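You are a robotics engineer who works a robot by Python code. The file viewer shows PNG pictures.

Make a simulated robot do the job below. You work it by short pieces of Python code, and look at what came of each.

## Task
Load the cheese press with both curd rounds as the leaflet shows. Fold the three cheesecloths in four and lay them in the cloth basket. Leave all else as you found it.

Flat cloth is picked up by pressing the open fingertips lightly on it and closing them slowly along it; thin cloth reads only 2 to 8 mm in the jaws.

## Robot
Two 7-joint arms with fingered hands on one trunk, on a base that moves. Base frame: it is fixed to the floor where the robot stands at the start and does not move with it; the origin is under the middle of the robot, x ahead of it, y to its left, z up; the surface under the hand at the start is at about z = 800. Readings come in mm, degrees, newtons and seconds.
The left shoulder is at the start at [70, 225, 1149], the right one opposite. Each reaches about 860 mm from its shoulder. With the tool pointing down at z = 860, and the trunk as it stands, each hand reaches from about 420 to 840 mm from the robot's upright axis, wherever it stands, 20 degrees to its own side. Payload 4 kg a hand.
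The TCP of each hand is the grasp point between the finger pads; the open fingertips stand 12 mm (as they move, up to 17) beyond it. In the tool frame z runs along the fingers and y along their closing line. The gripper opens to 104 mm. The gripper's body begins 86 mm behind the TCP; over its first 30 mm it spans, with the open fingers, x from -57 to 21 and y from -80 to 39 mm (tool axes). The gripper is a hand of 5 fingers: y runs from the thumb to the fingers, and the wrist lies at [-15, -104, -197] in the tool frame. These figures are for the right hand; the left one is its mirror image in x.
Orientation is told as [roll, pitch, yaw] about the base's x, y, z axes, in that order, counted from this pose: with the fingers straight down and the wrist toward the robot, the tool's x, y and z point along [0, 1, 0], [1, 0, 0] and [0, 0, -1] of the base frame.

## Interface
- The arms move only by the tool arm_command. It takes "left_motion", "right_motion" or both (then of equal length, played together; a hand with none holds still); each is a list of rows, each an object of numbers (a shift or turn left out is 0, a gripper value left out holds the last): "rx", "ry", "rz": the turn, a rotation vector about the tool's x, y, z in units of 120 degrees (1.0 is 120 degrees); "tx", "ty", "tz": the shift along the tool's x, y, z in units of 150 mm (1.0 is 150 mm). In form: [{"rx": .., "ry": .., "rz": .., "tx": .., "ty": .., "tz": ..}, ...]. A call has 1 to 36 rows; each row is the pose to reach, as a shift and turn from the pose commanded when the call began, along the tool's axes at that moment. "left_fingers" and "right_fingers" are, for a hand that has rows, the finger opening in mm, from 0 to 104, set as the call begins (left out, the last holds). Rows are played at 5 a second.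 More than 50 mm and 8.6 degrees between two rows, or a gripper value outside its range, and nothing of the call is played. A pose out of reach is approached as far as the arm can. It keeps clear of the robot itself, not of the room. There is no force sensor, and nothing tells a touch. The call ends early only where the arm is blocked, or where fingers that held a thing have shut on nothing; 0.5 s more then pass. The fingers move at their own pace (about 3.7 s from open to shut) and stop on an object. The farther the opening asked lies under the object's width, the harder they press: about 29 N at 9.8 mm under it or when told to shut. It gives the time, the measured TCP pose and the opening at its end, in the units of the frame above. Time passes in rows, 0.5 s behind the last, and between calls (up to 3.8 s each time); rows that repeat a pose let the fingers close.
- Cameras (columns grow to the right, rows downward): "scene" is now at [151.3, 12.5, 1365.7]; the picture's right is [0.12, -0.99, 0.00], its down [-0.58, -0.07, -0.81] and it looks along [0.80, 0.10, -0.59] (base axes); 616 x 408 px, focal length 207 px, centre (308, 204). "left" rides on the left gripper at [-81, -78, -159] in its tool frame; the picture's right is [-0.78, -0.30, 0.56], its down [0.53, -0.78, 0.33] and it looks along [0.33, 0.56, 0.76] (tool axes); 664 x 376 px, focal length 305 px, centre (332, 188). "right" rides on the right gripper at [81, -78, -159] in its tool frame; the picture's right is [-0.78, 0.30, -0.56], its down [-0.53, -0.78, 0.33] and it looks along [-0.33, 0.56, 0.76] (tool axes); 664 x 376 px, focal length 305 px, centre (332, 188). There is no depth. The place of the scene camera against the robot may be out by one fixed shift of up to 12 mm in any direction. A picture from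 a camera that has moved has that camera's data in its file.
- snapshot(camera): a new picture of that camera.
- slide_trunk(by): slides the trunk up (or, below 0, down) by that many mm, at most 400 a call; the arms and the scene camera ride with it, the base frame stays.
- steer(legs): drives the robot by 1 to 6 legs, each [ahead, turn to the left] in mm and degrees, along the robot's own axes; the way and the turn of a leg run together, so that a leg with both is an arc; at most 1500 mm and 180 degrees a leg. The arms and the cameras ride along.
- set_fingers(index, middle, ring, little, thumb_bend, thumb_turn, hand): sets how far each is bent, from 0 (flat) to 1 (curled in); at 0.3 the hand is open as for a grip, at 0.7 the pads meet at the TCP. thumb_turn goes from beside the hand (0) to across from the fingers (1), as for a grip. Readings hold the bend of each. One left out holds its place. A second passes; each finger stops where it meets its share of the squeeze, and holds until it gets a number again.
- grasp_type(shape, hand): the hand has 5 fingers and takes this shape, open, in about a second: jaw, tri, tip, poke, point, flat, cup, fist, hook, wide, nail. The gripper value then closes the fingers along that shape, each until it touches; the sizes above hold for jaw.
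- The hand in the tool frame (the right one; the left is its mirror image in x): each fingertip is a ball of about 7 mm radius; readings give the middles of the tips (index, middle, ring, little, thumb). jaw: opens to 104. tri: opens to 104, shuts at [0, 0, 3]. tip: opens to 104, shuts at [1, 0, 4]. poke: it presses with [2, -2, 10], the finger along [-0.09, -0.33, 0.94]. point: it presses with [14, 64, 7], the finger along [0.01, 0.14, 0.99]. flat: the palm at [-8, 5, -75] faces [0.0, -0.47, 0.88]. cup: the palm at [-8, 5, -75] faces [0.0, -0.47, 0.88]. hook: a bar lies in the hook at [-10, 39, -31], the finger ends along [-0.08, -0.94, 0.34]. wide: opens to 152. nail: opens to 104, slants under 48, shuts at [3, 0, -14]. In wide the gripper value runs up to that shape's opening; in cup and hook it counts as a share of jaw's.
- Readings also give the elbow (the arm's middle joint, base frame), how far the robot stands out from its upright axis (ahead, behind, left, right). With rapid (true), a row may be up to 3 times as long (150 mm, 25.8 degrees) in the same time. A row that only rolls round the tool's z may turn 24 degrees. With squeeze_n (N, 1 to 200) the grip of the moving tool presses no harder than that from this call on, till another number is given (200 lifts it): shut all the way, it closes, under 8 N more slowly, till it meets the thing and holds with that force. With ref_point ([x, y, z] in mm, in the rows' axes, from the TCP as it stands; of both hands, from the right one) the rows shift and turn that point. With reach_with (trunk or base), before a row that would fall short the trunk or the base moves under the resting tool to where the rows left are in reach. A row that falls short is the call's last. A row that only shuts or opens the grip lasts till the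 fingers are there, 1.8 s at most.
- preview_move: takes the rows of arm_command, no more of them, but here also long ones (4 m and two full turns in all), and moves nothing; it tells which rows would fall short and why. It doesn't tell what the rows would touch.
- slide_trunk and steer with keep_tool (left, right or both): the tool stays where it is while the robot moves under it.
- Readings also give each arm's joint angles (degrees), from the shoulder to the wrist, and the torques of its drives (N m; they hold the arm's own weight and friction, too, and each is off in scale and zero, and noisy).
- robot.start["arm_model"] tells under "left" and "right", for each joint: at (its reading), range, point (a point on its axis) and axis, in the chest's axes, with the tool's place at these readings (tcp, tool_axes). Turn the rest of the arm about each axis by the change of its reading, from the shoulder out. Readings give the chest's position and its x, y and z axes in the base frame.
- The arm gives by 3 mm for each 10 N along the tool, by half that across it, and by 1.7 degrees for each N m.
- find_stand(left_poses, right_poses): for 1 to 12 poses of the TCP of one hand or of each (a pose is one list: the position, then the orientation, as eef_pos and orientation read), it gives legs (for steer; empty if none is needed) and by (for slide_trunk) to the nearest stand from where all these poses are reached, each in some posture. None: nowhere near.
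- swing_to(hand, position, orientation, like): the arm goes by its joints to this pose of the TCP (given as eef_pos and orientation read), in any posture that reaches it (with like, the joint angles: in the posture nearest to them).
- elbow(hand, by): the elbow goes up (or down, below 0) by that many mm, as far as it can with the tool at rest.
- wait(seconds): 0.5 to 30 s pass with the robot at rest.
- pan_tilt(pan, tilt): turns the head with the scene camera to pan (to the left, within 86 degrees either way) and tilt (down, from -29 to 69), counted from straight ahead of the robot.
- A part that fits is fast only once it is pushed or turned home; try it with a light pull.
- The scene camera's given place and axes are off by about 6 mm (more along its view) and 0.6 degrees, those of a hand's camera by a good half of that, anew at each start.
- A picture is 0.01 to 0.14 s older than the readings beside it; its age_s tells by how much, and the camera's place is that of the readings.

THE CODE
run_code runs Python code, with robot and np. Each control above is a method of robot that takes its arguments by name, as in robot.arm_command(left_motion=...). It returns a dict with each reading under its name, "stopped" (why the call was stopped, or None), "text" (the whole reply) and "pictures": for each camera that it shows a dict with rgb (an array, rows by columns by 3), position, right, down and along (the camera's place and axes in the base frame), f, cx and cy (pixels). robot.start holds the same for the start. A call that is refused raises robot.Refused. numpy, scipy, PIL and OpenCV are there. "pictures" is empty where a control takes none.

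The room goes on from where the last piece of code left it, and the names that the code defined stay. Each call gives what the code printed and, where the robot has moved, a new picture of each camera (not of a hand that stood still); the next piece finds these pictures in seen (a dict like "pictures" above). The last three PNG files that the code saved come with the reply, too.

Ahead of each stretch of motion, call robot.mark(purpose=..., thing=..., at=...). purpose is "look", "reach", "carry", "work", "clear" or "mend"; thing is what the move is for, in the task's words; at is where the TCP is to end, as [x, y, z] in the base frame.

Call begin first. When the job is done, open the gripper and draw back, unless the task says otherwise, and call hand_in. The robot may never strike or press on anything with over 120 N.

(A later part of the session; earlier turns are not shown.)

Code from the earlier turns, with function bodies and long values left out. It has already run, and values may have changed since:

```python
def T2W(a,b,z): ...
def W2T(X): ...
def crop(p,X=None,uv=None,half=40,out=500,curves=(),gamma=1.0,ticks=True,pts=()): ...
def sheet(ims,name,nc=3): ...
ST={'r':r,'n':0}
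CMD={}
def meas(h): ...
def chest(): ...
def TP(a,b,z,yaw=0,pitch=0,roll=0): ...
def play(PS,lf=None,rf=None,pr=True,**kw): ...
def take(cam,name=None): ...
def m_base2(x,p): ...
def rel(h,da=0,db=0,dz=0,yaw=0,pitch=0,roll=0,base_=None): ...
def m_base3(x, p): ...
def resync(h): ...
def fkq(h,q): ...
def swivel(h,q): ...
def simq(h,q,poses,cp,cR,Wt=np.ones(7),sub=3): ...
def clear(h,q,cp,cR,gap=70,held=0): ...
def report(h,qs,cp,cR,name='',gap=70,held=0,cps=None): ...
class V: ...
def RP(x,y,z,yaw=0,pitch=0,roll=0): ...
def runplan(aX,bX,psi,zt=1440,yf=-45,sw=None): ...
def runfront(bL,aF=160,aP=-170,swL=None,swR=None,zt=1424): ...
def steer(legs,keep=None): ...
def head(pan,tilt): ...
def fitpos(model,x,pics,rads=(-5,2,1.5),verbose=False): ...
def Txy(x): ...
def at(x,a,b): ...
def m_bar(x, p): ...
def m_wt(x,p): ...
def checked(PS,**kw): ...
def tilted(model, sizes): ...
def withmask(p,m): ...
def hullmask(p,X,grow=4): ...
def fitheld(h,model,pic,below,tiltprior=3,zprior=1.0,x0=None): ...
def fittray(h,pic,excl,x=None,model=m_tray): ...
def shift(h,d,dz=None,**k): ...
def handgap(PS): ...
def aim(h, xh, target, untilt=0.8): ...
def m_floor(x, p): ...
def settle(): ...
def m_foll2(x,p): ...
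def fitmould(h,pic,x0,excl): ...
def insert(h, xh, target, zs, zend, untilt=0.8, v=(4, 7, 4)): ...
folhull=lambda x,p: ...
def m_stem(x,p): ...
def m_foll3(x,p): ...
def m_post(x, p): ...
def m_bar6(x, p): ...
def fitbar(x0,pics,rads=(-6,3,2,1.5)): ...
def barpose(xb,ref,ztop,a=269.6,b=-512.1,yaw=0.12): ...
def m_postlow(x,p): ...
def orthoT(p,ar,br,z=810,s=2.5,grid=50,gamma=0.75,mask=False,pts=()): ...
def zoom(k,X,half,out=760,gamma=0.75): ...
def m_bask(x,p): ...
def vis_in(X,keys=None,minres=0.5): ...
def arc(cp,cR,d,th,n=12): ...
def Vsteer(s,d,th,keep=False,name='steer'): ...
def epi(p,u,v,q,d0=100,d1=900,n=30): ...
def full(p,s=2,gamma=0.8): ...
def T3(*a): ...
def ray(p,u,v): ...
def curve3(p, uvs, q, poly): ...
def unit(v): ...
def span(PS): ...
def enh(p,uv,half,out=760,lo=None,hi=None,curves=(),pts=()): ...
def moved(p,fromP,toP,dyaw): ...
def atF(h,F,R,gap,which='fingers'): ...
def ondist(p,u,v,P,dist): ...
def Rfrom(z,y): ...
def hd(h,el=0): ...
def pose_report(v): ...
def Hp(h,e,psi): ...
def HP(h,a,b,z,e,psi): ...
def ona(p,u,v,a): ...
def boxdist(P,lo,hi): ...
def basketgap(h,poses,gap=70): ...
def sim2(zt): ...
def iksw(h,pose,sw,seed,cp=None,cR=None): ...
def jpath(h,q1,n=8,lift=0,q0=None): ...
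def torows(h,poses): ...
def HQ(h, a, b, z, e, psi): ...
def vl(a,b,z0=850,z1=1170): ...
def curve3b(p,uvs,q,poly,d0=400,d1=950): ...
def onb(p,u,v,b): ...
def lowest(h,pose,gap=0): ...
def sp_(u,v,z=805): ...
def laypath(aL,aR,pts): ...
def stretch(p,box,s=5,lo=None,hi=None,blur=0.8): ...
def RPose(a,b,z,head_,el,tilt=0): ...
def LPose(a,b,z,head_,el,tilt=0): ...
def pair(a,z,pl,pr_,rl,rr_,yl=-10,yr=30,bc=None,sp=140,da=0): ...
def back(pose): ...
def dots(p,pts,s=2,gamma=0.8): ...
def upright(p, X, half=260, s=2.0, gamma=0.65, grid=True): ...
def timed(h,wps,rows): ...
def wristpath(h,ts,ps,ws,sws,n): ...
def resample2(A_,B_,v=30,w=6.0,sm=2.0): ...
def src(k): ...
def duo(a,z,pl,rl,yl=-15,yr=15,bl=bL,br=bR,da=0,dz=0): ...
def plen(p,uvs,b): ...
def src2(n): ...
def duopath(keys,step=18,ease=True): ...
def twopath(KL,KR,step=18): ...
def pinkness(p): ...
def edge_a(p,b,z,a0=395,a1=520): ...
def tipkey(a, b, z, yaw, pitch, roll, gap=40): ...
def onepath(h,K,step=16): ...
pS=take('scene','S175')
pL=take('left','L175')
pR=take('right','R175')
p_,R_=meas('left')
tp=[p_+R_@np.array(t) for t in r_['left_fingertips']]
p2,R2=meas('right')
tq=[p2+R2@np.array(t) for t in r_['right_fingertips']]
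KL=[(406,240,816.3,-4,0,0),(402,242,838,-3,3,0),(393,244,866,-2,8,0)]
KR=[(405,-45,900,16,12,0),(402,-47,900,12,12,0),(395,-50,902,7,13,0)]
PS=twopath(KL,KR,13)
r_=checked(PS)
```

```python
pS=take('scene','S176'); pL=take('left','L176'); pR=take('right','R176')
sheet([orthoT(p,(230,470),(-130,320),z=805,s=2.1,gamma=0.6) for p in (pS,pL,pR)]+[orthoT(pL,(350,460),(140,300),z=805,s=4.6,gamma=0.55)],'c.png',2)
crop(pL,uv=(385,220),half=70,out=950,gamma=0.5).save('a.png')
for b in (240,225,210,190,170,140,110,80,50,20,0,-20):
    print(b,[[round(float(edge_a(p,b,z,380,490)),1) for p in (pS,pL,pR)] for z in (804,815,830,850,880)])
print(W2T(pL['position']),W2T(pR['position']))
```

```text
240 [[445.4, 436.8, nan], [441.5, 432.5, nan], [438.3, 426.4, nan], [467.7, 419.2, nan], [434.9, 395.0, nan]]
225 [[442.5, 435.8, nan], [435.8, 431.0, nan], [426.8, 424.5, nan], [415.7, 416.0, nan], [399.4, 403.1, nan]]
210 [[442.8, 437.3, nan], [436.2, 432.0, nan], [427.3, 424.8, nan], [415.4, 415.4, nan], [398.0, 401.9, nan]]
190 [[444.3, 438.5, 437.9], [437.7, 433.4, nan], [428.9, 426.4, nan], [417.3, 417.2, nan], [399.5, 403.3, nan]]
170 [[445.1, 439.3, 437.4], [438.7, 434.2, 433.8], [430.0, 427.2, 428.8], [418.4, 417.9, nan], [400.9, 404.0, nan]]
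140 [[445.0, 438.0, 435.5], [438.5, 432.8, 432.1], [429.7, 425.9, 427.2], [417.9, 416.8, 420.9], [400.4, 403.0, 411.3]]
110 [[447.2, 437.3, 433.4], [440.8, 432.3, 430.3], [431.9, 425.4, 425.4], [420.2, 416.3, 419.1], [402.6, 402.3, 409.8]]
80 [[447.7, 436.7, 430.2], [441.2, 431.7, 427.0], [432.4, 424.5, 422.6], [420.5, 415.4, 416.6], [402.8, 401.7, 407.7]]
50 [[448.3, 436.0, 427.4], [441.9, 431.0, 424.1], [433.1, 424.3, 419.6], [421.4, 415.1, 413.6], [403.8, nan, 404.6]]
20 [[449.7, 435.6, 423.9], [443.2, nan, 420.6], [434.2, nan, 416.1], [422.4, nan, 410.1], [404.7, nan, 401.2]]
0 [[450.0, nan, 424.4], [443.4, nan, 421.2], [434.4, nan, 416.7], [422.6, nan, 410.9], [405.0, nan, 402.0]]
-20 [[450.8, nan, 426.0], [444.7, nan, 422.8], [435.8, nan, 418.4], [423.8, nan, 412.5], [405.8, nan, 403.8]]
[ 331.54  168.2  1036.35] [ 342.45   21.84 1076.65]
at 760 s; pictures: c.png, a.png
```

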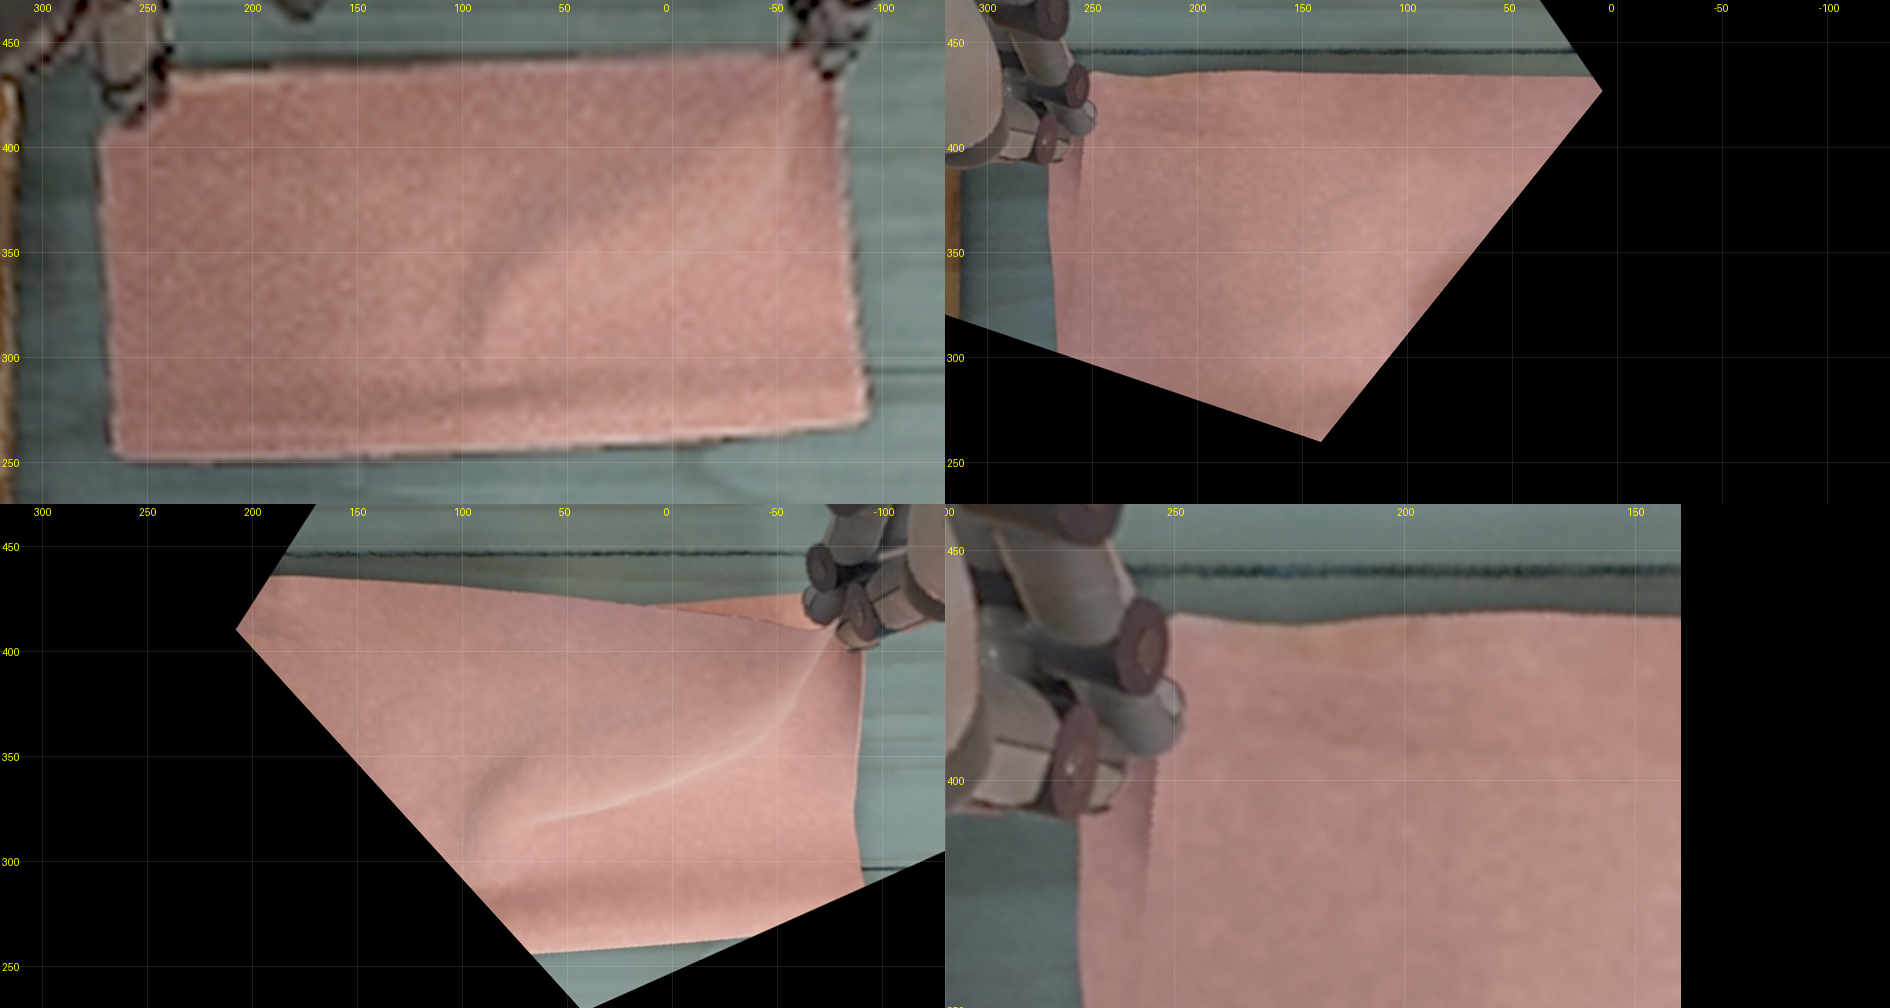

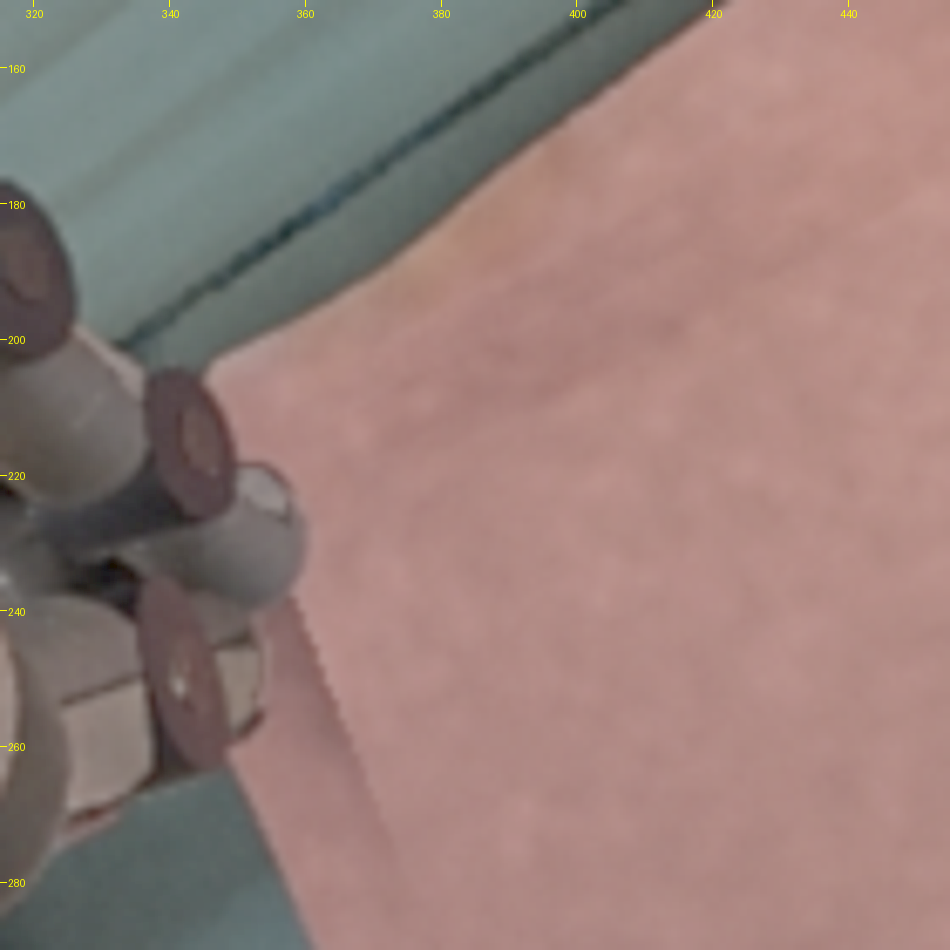

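```python
cur=(393,244,866,-2,8,0)
K=[cur,tipkey(446,190,868,-3,11,-2,78),tipkey(452,115,852,-2,13,-3,78),tipkey(446,92,824,0,13,-2,78),tipkey(412,90,818,2,9,0,78),tipkey(402,90,813,2,4,0,78),tipkey(402,90,807.2,2,1.3,0,78)]
W_=onepath('left',K,14)
cp,cR=chest(); qs=simq('left',ST['r']['left_joint angles'],W_,cp,cR,sub=2); report('left',qs,cp,cR,'L'); print(np.round(qs[::3]).astype(int).tolist())
print(len(W_),handgap({'left':W_}))
for i,(p,R) in enumerate(W_):
    g=min(78,5.6*(i+1))
    print(i,W2T(p).round(),W2T(p+R@np.array([0,-(g/2+7),3])).round(),W2T(p+R@np.array([0,g/2+7,4])).round())
```

```text
L            arm leaf 273 post 398 | hand leaf 187 post 316 wall 480 | marg 25 J2 | L 495-571 | sw 42..56 end 42 [ 30   6 -71  71  -4 -65  75]
[[34, 27, -61, 86, 20, -65, 53], [37, 22, -61, 83, 23, -68, 52], [38, 15, -62, 77, 22, -69, 53], [40, 9, -63, 70, 21, -68, 54], [39, 3, -64, 61, 17, -65, 58], [33, 5, -68, 70, 6, -68, 67]]
18 -20.448081913290586
0 [394. 238. 869.] [384. 238. 868.] [403. 237. 864.]
1 [397. 225. 874.] [384. 226. 873.] [409. 224. 868.]
2 [399. 212. 878.] [383. 213. 878.] [413. 211. 872.]
3 [401. 199. 881.] [382. 200. 881.] [418. 198. 873.]
4 [402. 186. 881.] [381. 187. 882.] [422. 185. 873.]
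5 [404. 173. 880.] [380. 174. 882.] [426. 171. 871.]
6 [405. 158. 878.] [379. 160. 881.] [431. 157. 868.]
7 [407. 145. 875.] [377. 146. 879.] [435. 143. 865.]
8 [408. 131. 872.] [376. 133. 876.] [438. 130. 861.]
9 [408. 120. 868.] [373. 121. 873.] [441. 118. 856.]
10 [408. 109. 861.] [370. 110. 866.] [444. 108. 848.]
11 [406.  99. 849.] [365.  99. 855.] [444.  98. 836.]
12 [402.  92. 839.] [359.  92. 846.] [444.  92. 825.]
13 [394.  90. 835.] [348.  89. 842.] [438.  91. 821.]
14 [378.  89. 832.] [332.  87. 838.] [422.  90. 820.]
15 [364.  88. 828.] [318.  87. 832.] [409.  90. 817.]
16 [356.  88. 818.] [310.  87. 818.] [402.  90. 812.]
17 [356.  88. 813.] [310.  87. 811.] [402.  90. 807.]
at 760 s; pictures: none, as the robot has not moved
```

```python
def rightlean(n,key1,key0=(395,-50,902,7,13,0),m=8):
    k0=np.array(key0,float); k1=np.array(key1,float)
    return [TP(*(k0+(k1-k0)*min(1,(i+1)/m))) for i in range(n)]
for rl,rr1 in [(-2,(395,-50,900,10,10,20)),(-8,(395,-50,900,10,10,20)),(-8,(395,-50,900,15,5,22)),(-8,(395,-50,900,0,13,22))]:
    K=[cur,tipkey(446,190,868,-3,11,rl*0.6,78),tipkey(452,115,852,-2,13,rl,78),tipkey(446,92,824,0,13,rl,78),tipkey(412,90,818,2,9,rl*0.6,78),tipkey(402,90,813,2,4,rl*0.2,78),tipkey(402,90,807.2,2,1.3,0,78)]
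    W_=onepath('left',K,14); Rr=rightlean(len(W_),rr1)
    PS={'left':W_,'right':Rr}
    print(rl,rr1,[int(handgap({'left':[a_],'right':[b_]})) for a_,b_ in zip(W_,Rr)])
    for h,v in PS.items():
        qs=simq(h,ST['r'][h+'_joint angles'],v,cp,cR,sub=2); report(h,qs,cp,cR,h)
```

```text
-2 (395, -50, 900, 10, 10, 20) [82, 77, 72, 68, 64, 59, 54, 50, 40, 31, 26, 26, 28, 29, 32, 42, 61, 61]
left         arm leaf 273 post 398 | hand leaf 187 post 316 wall 480 | marg 25 J2 | L 495-571 | sw 41..56 end 41 [ 30   6 -71  71  -4 -65  74]
right        arm leaf 150 post 149 | hand leaf 48 post 187 wall 490 | marg 54 J4 | L 481-493 | sw 83..86 end 86 [ 49  46 -80  87  59 -36  44]
-8 (395, -50, 900, 10, 10, 20) [83, 81, 79, 76, 73, 70, 67, 64, 54, 45, 38, 35, 35, 34, 35, 42, 63, 61]
left         arm leaf 291 post 398 | hand leaf 203 post 316 wall 481 | marg 28 J2 | L 495-564 | sw 40..56 end 40 [ 30   5 -70  71  -5 -65  74]
right        arm leaf 150 post 149 | hand leaf 48 post 187 wall 490 | marg 54 J4 | L 481-493 | sw 83..86 end 86 [ 49  46 -80  87  59 -36  44]
-8 (395, -50, 900, 15, 5, 22) [85, 84, 83, 83, 83, 82, 81, 80, 70, 61, 53, 48, 47, 44, 41, 44, 60, 66]
left         arm leaf 291 post 398 | hand leaf 203 post 316 wall 481 | marg 28 J2 | L 495-564 | sw 40..56 end 40 [ 30   5 -70  71  -5 -65  74]
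right        arm leaf 150 post 139 | hand leaf 48 post 168 wall 488 | marg 53 J4 | L 480-495 | sw 83..89 end 89 [ 49  47 -82  86  65 -28  35]
-8 (395, -50, 900, 0, 13, 22) [83, 80, 78, 75, 72, 68, 65, 61, 51, 42, 35, 33, 34, 35, 38, 48, 58, 57]
left         arm leaf 291 post 398 | hand leaf 203 post 316 wall 481 | marg 28 J2 | L 495-564 | sw 40..56 end 40 [ 30   5 -70  71  -5 -65  74]
right        arm leaf 156 post 150 | hand leaf 38 post 190 wall 490 | marg 54 J4 | L 482-488 | sw 82..83 end 83 [ 47  46 -77  88  53 -40  58]
at 760 s; pictures: none, as the robot has not moved
```

```python
rl=-7
K=[cur,tipkey(446,190,868,-3,11,rl*0.6,78),tipkey(452,115,852,-2,13,rl,78),tipkey(446,92,824,0,13,rl,78),tipkey(412,90,818,2,9,rl*0.6,78),tipkey(402,90,813,2,4,rl*0.2,78),tipkey(402,90,807.2,2,1.3,0,78)]
W_=onepath('left',K,14); Rr=rightlean(len(W_),(395,-46,900,12,8,19),m=10)
PS={'left':W_,'right':Rr}; print(handgap(PS))
robot.mark(purpose='mend',thing='pink cheesecloth: pin the lower layer by its hem, thumb on the top layer',at=list(map(float,W_[-1][0])))
r_=checked(PS,lf=78); print(r_['left_fingertips'])
```

```text
29.69369433083881
left(18)     arm leaf 288 post 398 | hand leaf 200 post 316 wall 481 | marg 27 J2 | L 495-565 | sw 41..56 end 41 [ 30   5 -70  71  -5 -65  74]
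right(18)    arm leaf 153 post 150 | hand leaf 53 post 188 wall 489 | marg 54 J4 | L 481-490 | sw 83..86 end 86 [ 49  46 -81  87  57 -35  43]
t 764.2 chest [-161.7, 86.2, 1373.3] hd 12.91
left T [356.6  87.9 813.3] oriT [-0.   1.1  2. ] err [ 0.4 -0.5  0.8] gap 79.4 q [ 29   5 -69  71  -6 -65  73] elbT [  97  355 1088]
right T [395.1 -45.8 900.6] oriT [18.8  8.2 11.9] err [0.1 0.2 0.6] gap 0.0 q [ 49  46 -80  87  57 -36  43] elbT [ 120 -327 1215]
[[-9.2, 45.8, 3.7], [8.7, 44.6, 3.3], [25.2, -6.1, -54.5], [37.3, -7.8, -62.1], [-0.6, -46.5, 3.6]]
at 764 s; pictures: scene, right, left
```

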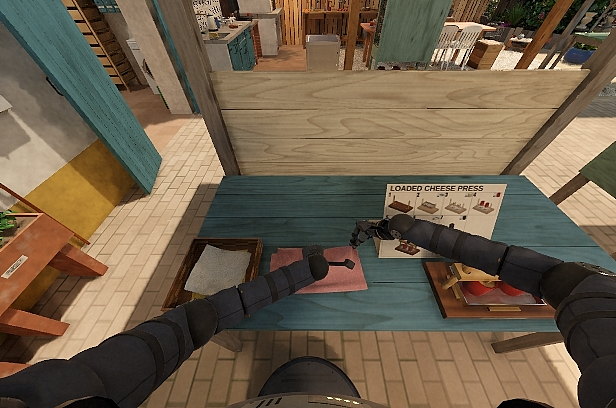

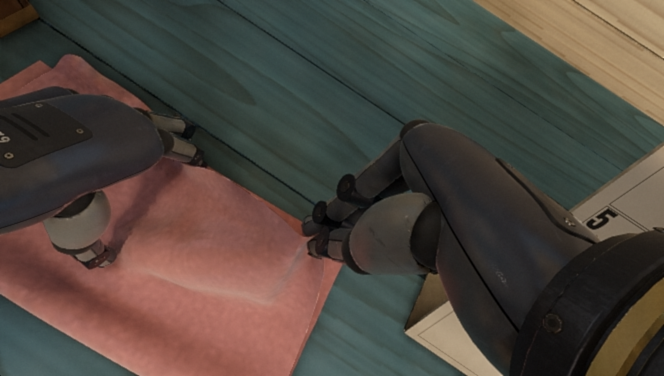

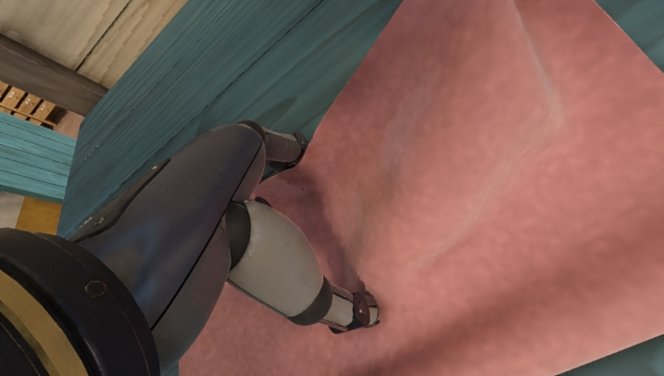

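```python
pS=take('scene','S177'); pL=take('left','L177'); pR=take('right','R177')
r_=ST['r']
p_,R_=meas('left'); tp=[p_+R_@np.array(t) for t in r_['left_fingertips']]; print([W2T(t).round(1) for t in tp])
sheet([orthoT(p,(210,470),(-130,320),z=805,s=2.1,gamma=0.6) for p in (pS,pL,pR)],'c.png',2)
full(pR,2.6,0.55).crop((0,0,1000,977)).save('r.png')
```

```text
[array([402.6,  80.3, 808.7]), array([400.8,  98.2, 809.1]), array([350.6, 112.9, 867.9]), array([348.6, 124.9, 875.5]), array([310.1,  85.6, 810.6])]
at 764 s; pictures: c.png, r.png
```

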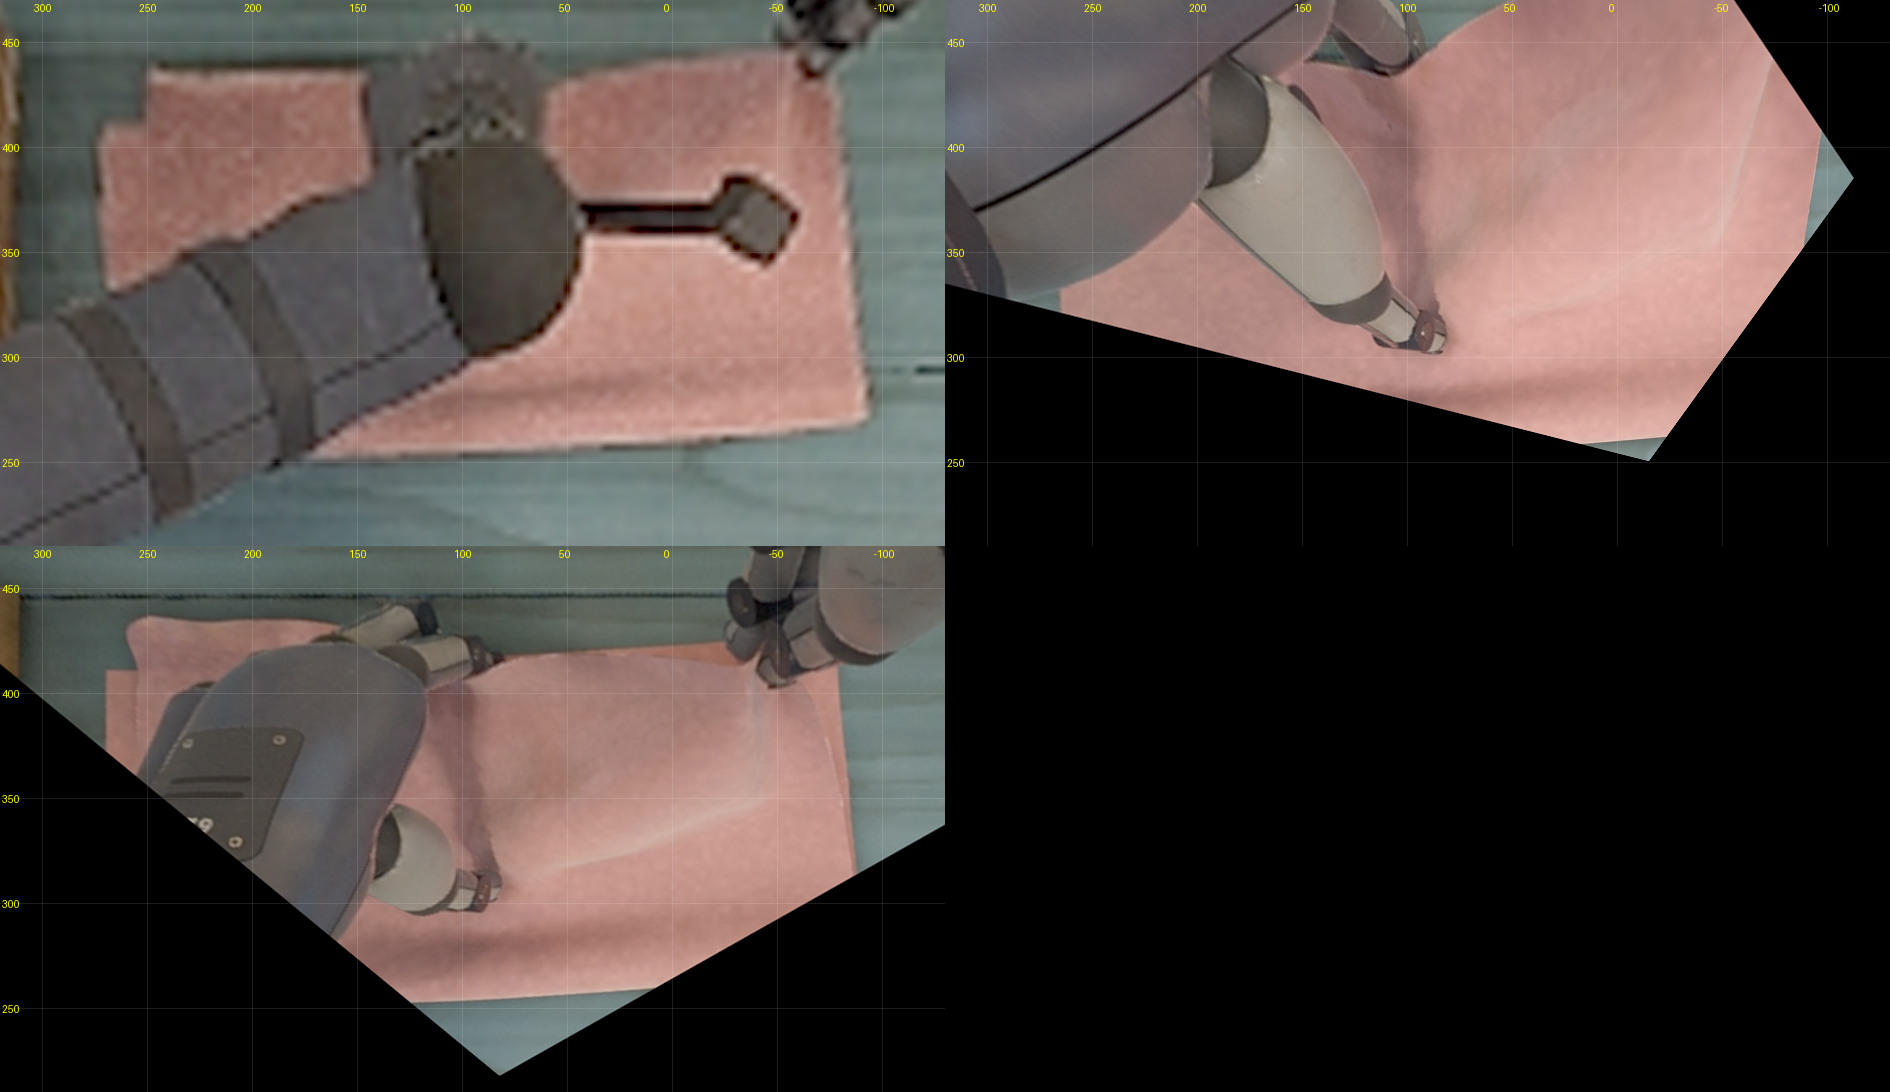

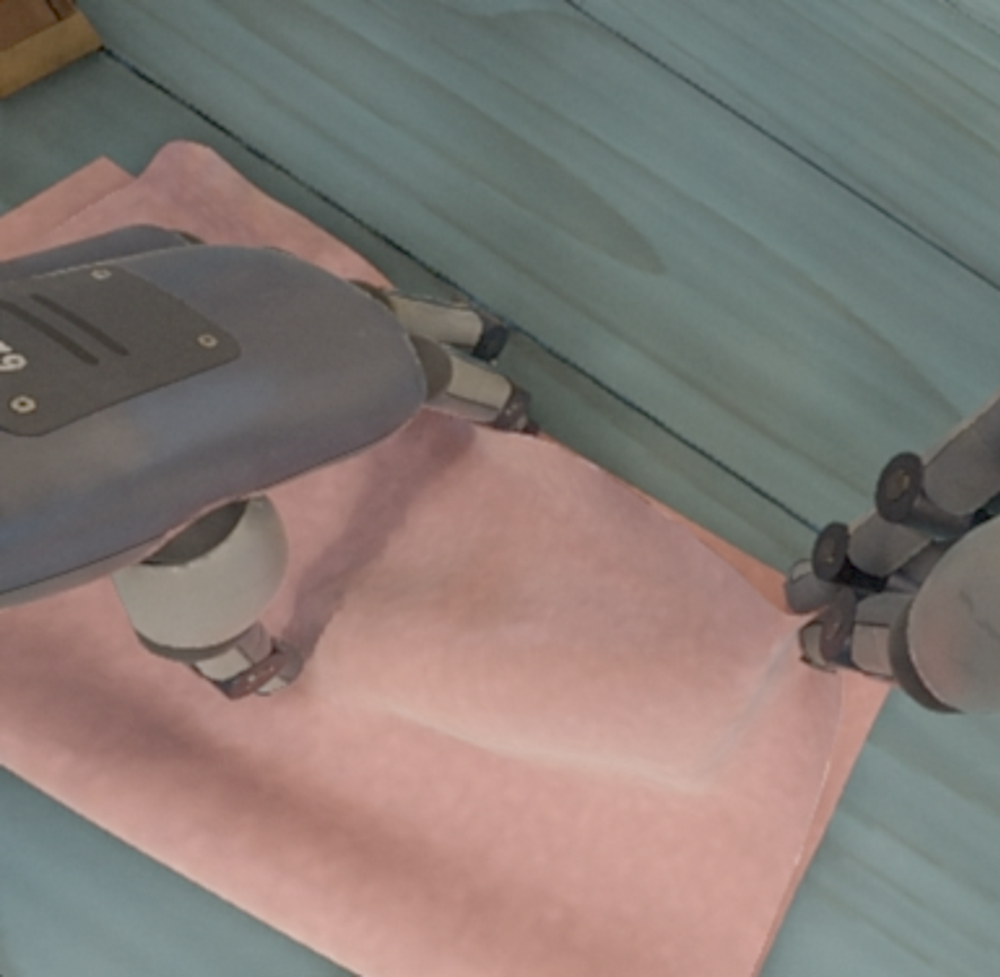

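```python
p0,R0=CMD['left']
sh=[1.8,4.6,7.4,10.2,12.3,12.5]
ya=np.array([np.cos(np.radians(2)),np.sin(np.radians(2)),0]); X0=W2T(p0)
PS={'left':[(T2W(*(X0-ya*s_)),R0) for s_ in sh],'right':[TP(395-s_*0.4,-46,900-s_*0.5,12,8,19) for s_ in sh]}
robot.mark(purpose='mend',thing='pink cheesecloth: slide the top layer back onto the lower one with the thumb',at=list(map(float,PS['left'][-1][0])))
r_=play(PS,lf=104); print(r_['left_fingertips'])
```

```text
t 765.9 chest [-161.6, 86.1, 1372.9] hd 12.91
left T [344.5  87.8 813. ] oriT [-0.   1.1  2. ] err [ 0.8 -0.1  0.5] gap 97.7 q [ 28   6 -71  74  -6 -66  75] elbT [  93  361 1086]
right T [389.8 -46.3 894. ] oriT [18.8  8.2 11.9] err [-0.2 -0.3  0.2] gap 0.0 q [ 48  46 -80  88  56 -35  44] elbT [ 117 -327 1212]
[[-8.9, 57.0, 2.7], [8.6, 59.6, 3.3], [25.2, -6.1, -54.5], [37.3, -7.8, -62.1], [-0.5, -59.2, 2.2]]
at 766 s; pictures: scene, right, left
```

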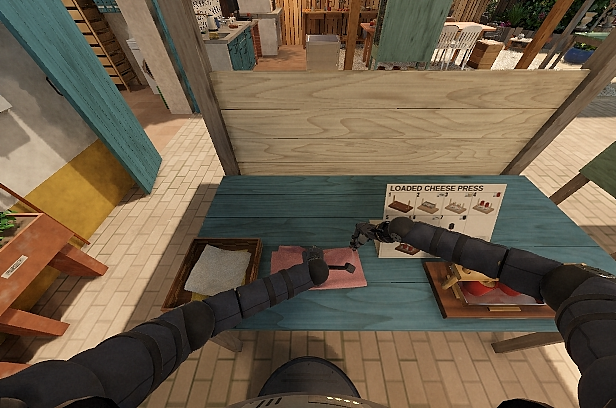

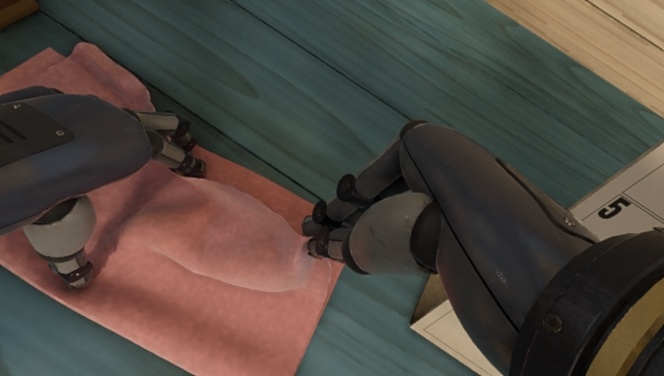

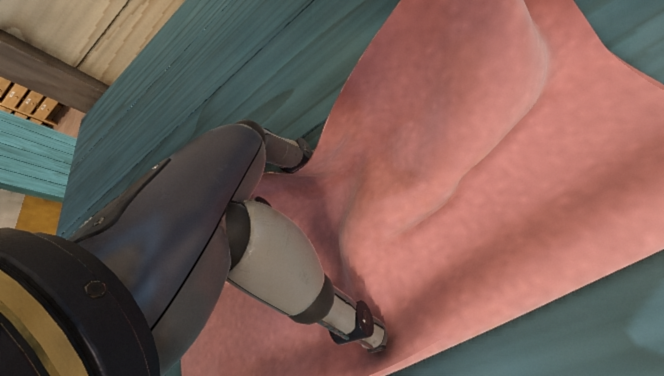

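```python
pS=take('scene','S178'); pL=take('left','L178'); pR=take('right','R178')
sheet([orthoT(p,(210,470),(-130,320),z=805,s=2.1,gamma=0.6) for p in (pS,pL,pR)],'c.png',2)
full(pR,2.6,0.55).crop((0,0,1000,977)).save('r.png')
print(W2T(pR['position']))
```

```text
[ 330.7   -35.06 1080.67]
at 769 s; pictures: c.png, r.png
```

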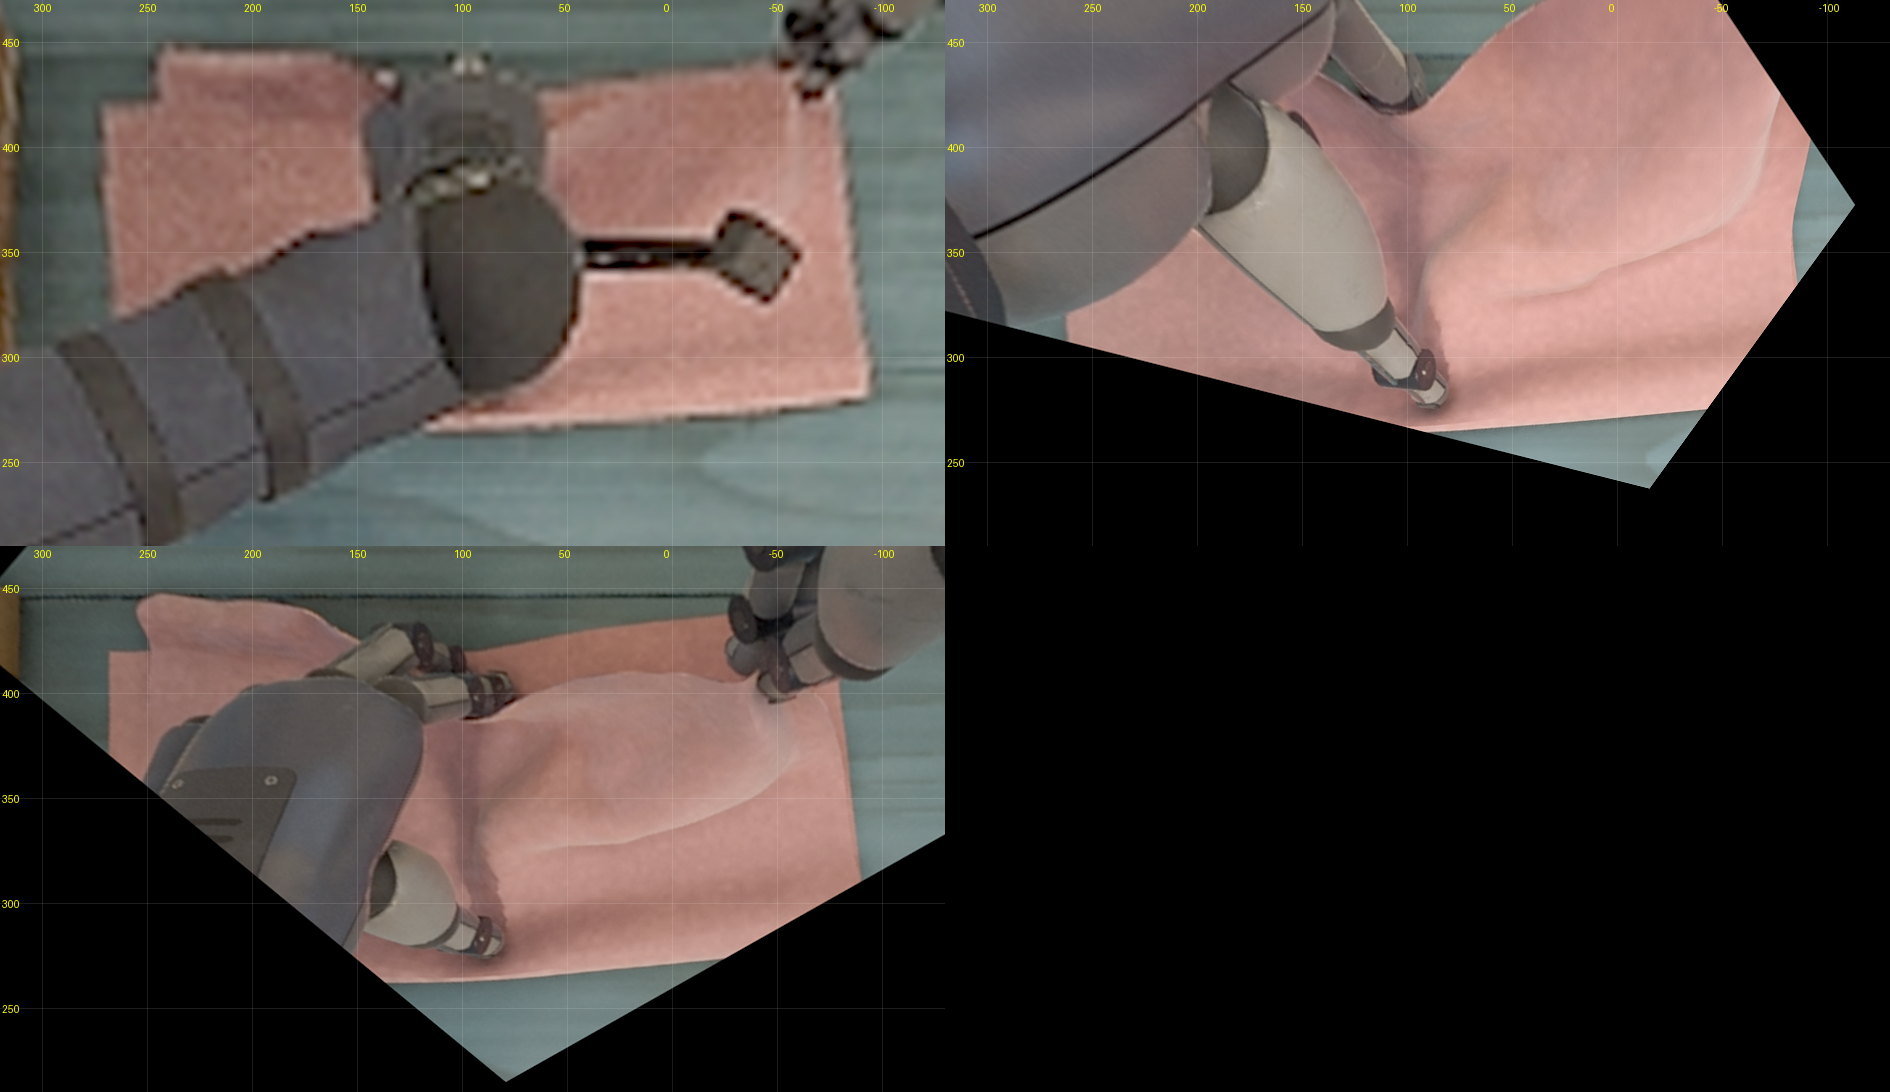

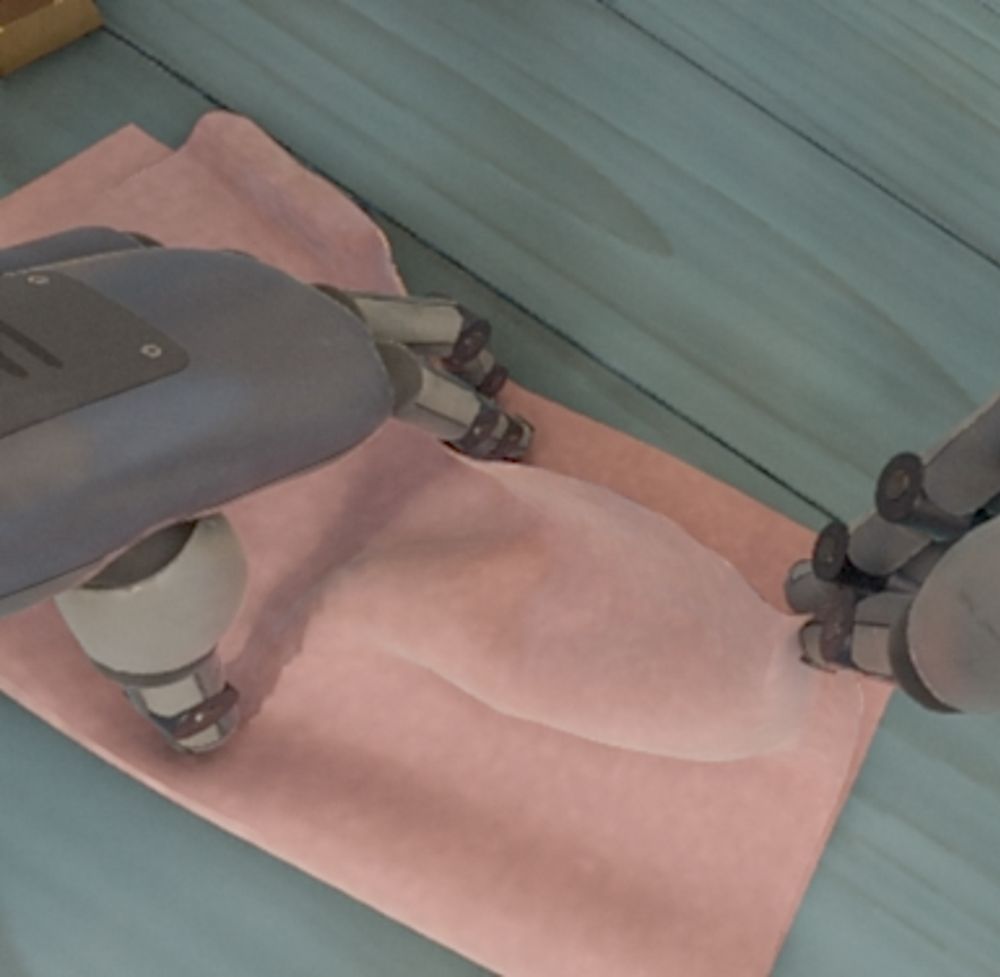

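```python
cur=(343.7,87.9,812.5,2,1.3,0)
K=[cur,(349,90,835,2,2,-3),(362,108,868,1,2,-5),(400,170,874,0,0,-2),(431,228,852,0,-1.5,0)]
W_=onepath('left',K,18)
PS={'left':W_}; print(len(W_),handgap(PS),basketgap('left',W_,50))
robot.mark(purpose='mend',thing='pink cheesecloth: to the overhanging left corner of the top layer',at=list(map(float,W_[-1][0])))
cp,cR=chest(); qs=simq('left',ST['r']['left_joint angles'],W_,cp,cR,sub=2); report('left',qs,cp,cR,'L')
for i,(p,R) in enumerate(W_):
    g=max(36,104-5.6*(i+1))
    print(i,W2T(p).round(),W2T(p+R@np.array([0,-(g/2+7),3])).round(),W2T(p+R@np.array([0,g/2+7,4])).round())
```

```text
13 30.14032873311909 45.9
L            arm leaf 306 post 403 | hand leaf 222 post 319 wall 469 | marg 30 J2 | L 495-530 | sw 40..56 end 56 [ 34  23 -64  79   7 -56  62]
0 [345.  88. 821.] [289.  86. 820.] [402.  90. 816.]
1 [350.  90. 837.] [296.  88. 836.] [403.  92. 832.]
2 [355.  97. 855.] [304.  95. 854.] [405.  98. 849.]
3 [361. 106. 867.] [313. 105. 866.] [409. 107. 862.]
4 [369. 118. 870.] [323. 117. 869.] [413. 118. 865.]
5 [378. 132. 872.] [335. 132. 870.] [420. 132. 867.]
6 [387. 148. 873.] [348. 148. 871.] [427. 148. 869.]
7 [397. 164. 874.] [360. 164. 871.] [433. 164. 870.]
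8 [405. 179. 873.] [371. 179. 870.] [439. 179. 869.]
9 [413. 193. 870.] [382. 193. 866.] [444. 193. 866.]
10 [421. 208. 863.] [393. 208. 860.] [449. 208. 860.]
11 [428. 222. 855.] [403. 222. 852.] [454. 222. 852.]
12 [431. 228. 852.] [406. 228. 848.] [456. 228. 849.]
at 769 s; pictures: none, as the robot has not moved
```

```python
K=[cur,(357,90,832,2,2,-3),(372,108,866,1,2,-6),(404,170,874,0,0,-2),(431,228,852,0,-1.5,0)]
W_=onepath('left',K,18)
PS={'left':W_}; print(len(W_),handgap(PS),basketgap('left',W_,50)); assert handgap(PS)>15
r_=checked(PS,lf=36)
```

```text
13 28.30075660012713 45.9
left(13)     arm leaf 304 post 402 | hand leaf 219 post 319 wall 469 | marg 29 J2 | L 500-533 | sw 40..56 end 56 [ 34  23 -64  79   7 -56  62]
t 774.4 chest [-161.3, 86.2, 1372.4] hd 12.91
left T [431.1 228.3 851.6] oriT [-0.1 -1.6  0.1] err [ 0.1  0.3 -0.4] gap 37.8 q [ 34  24 -64  79   7 -56  62] elbT [ 111  461 1121]
at 774 s; pictures: scene, left
```

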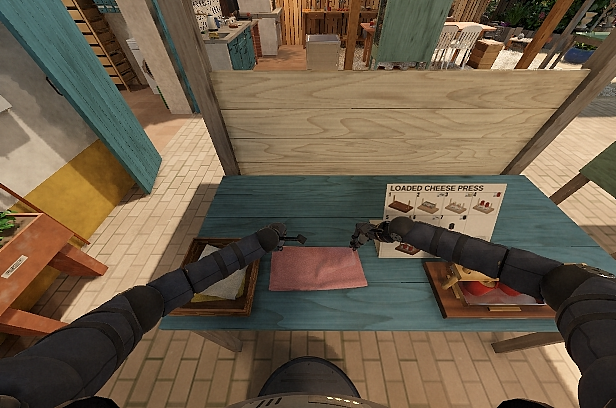

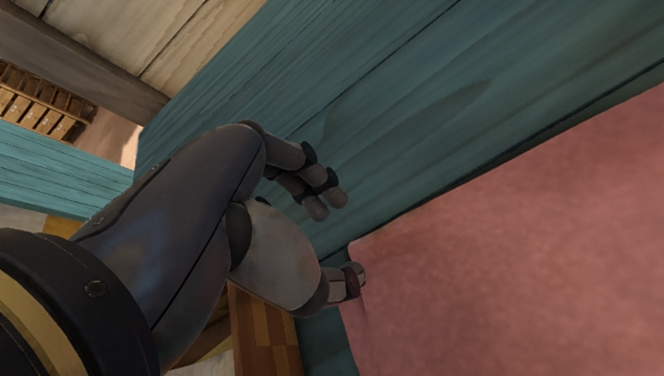

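```python
pS=take('scene','S179'); pL=take('left','L179'); pR=take('right','R179')
sheet([orthoT(pL,(370,480),(150,300),z=804,s=6,gamma=0.55),orthoT(pR,(370,480),(150,300),z=804,s=6,gamma=0.55)],'a.png',2)
sheet([orthoT(p,(230,480),(-130,320),z=805,s=2.1,gamma=0.6) for p in (pS,pR)],'c.png',2)
sheet([crop(pL,uv=(365,255),half=50,out=900,gamma=0.5),crop(pR,uv=(70,50),half=50,out=900,gamma=0.5)],'b.png',2)
print(W2T(pL['position']),W2T(pR['position']))
```

```text
[ 344.81  150.82 1010.47] [ 331.23  -34.97 1080.57]
at 774 s; pictures: a.png, c.png, b.png
```

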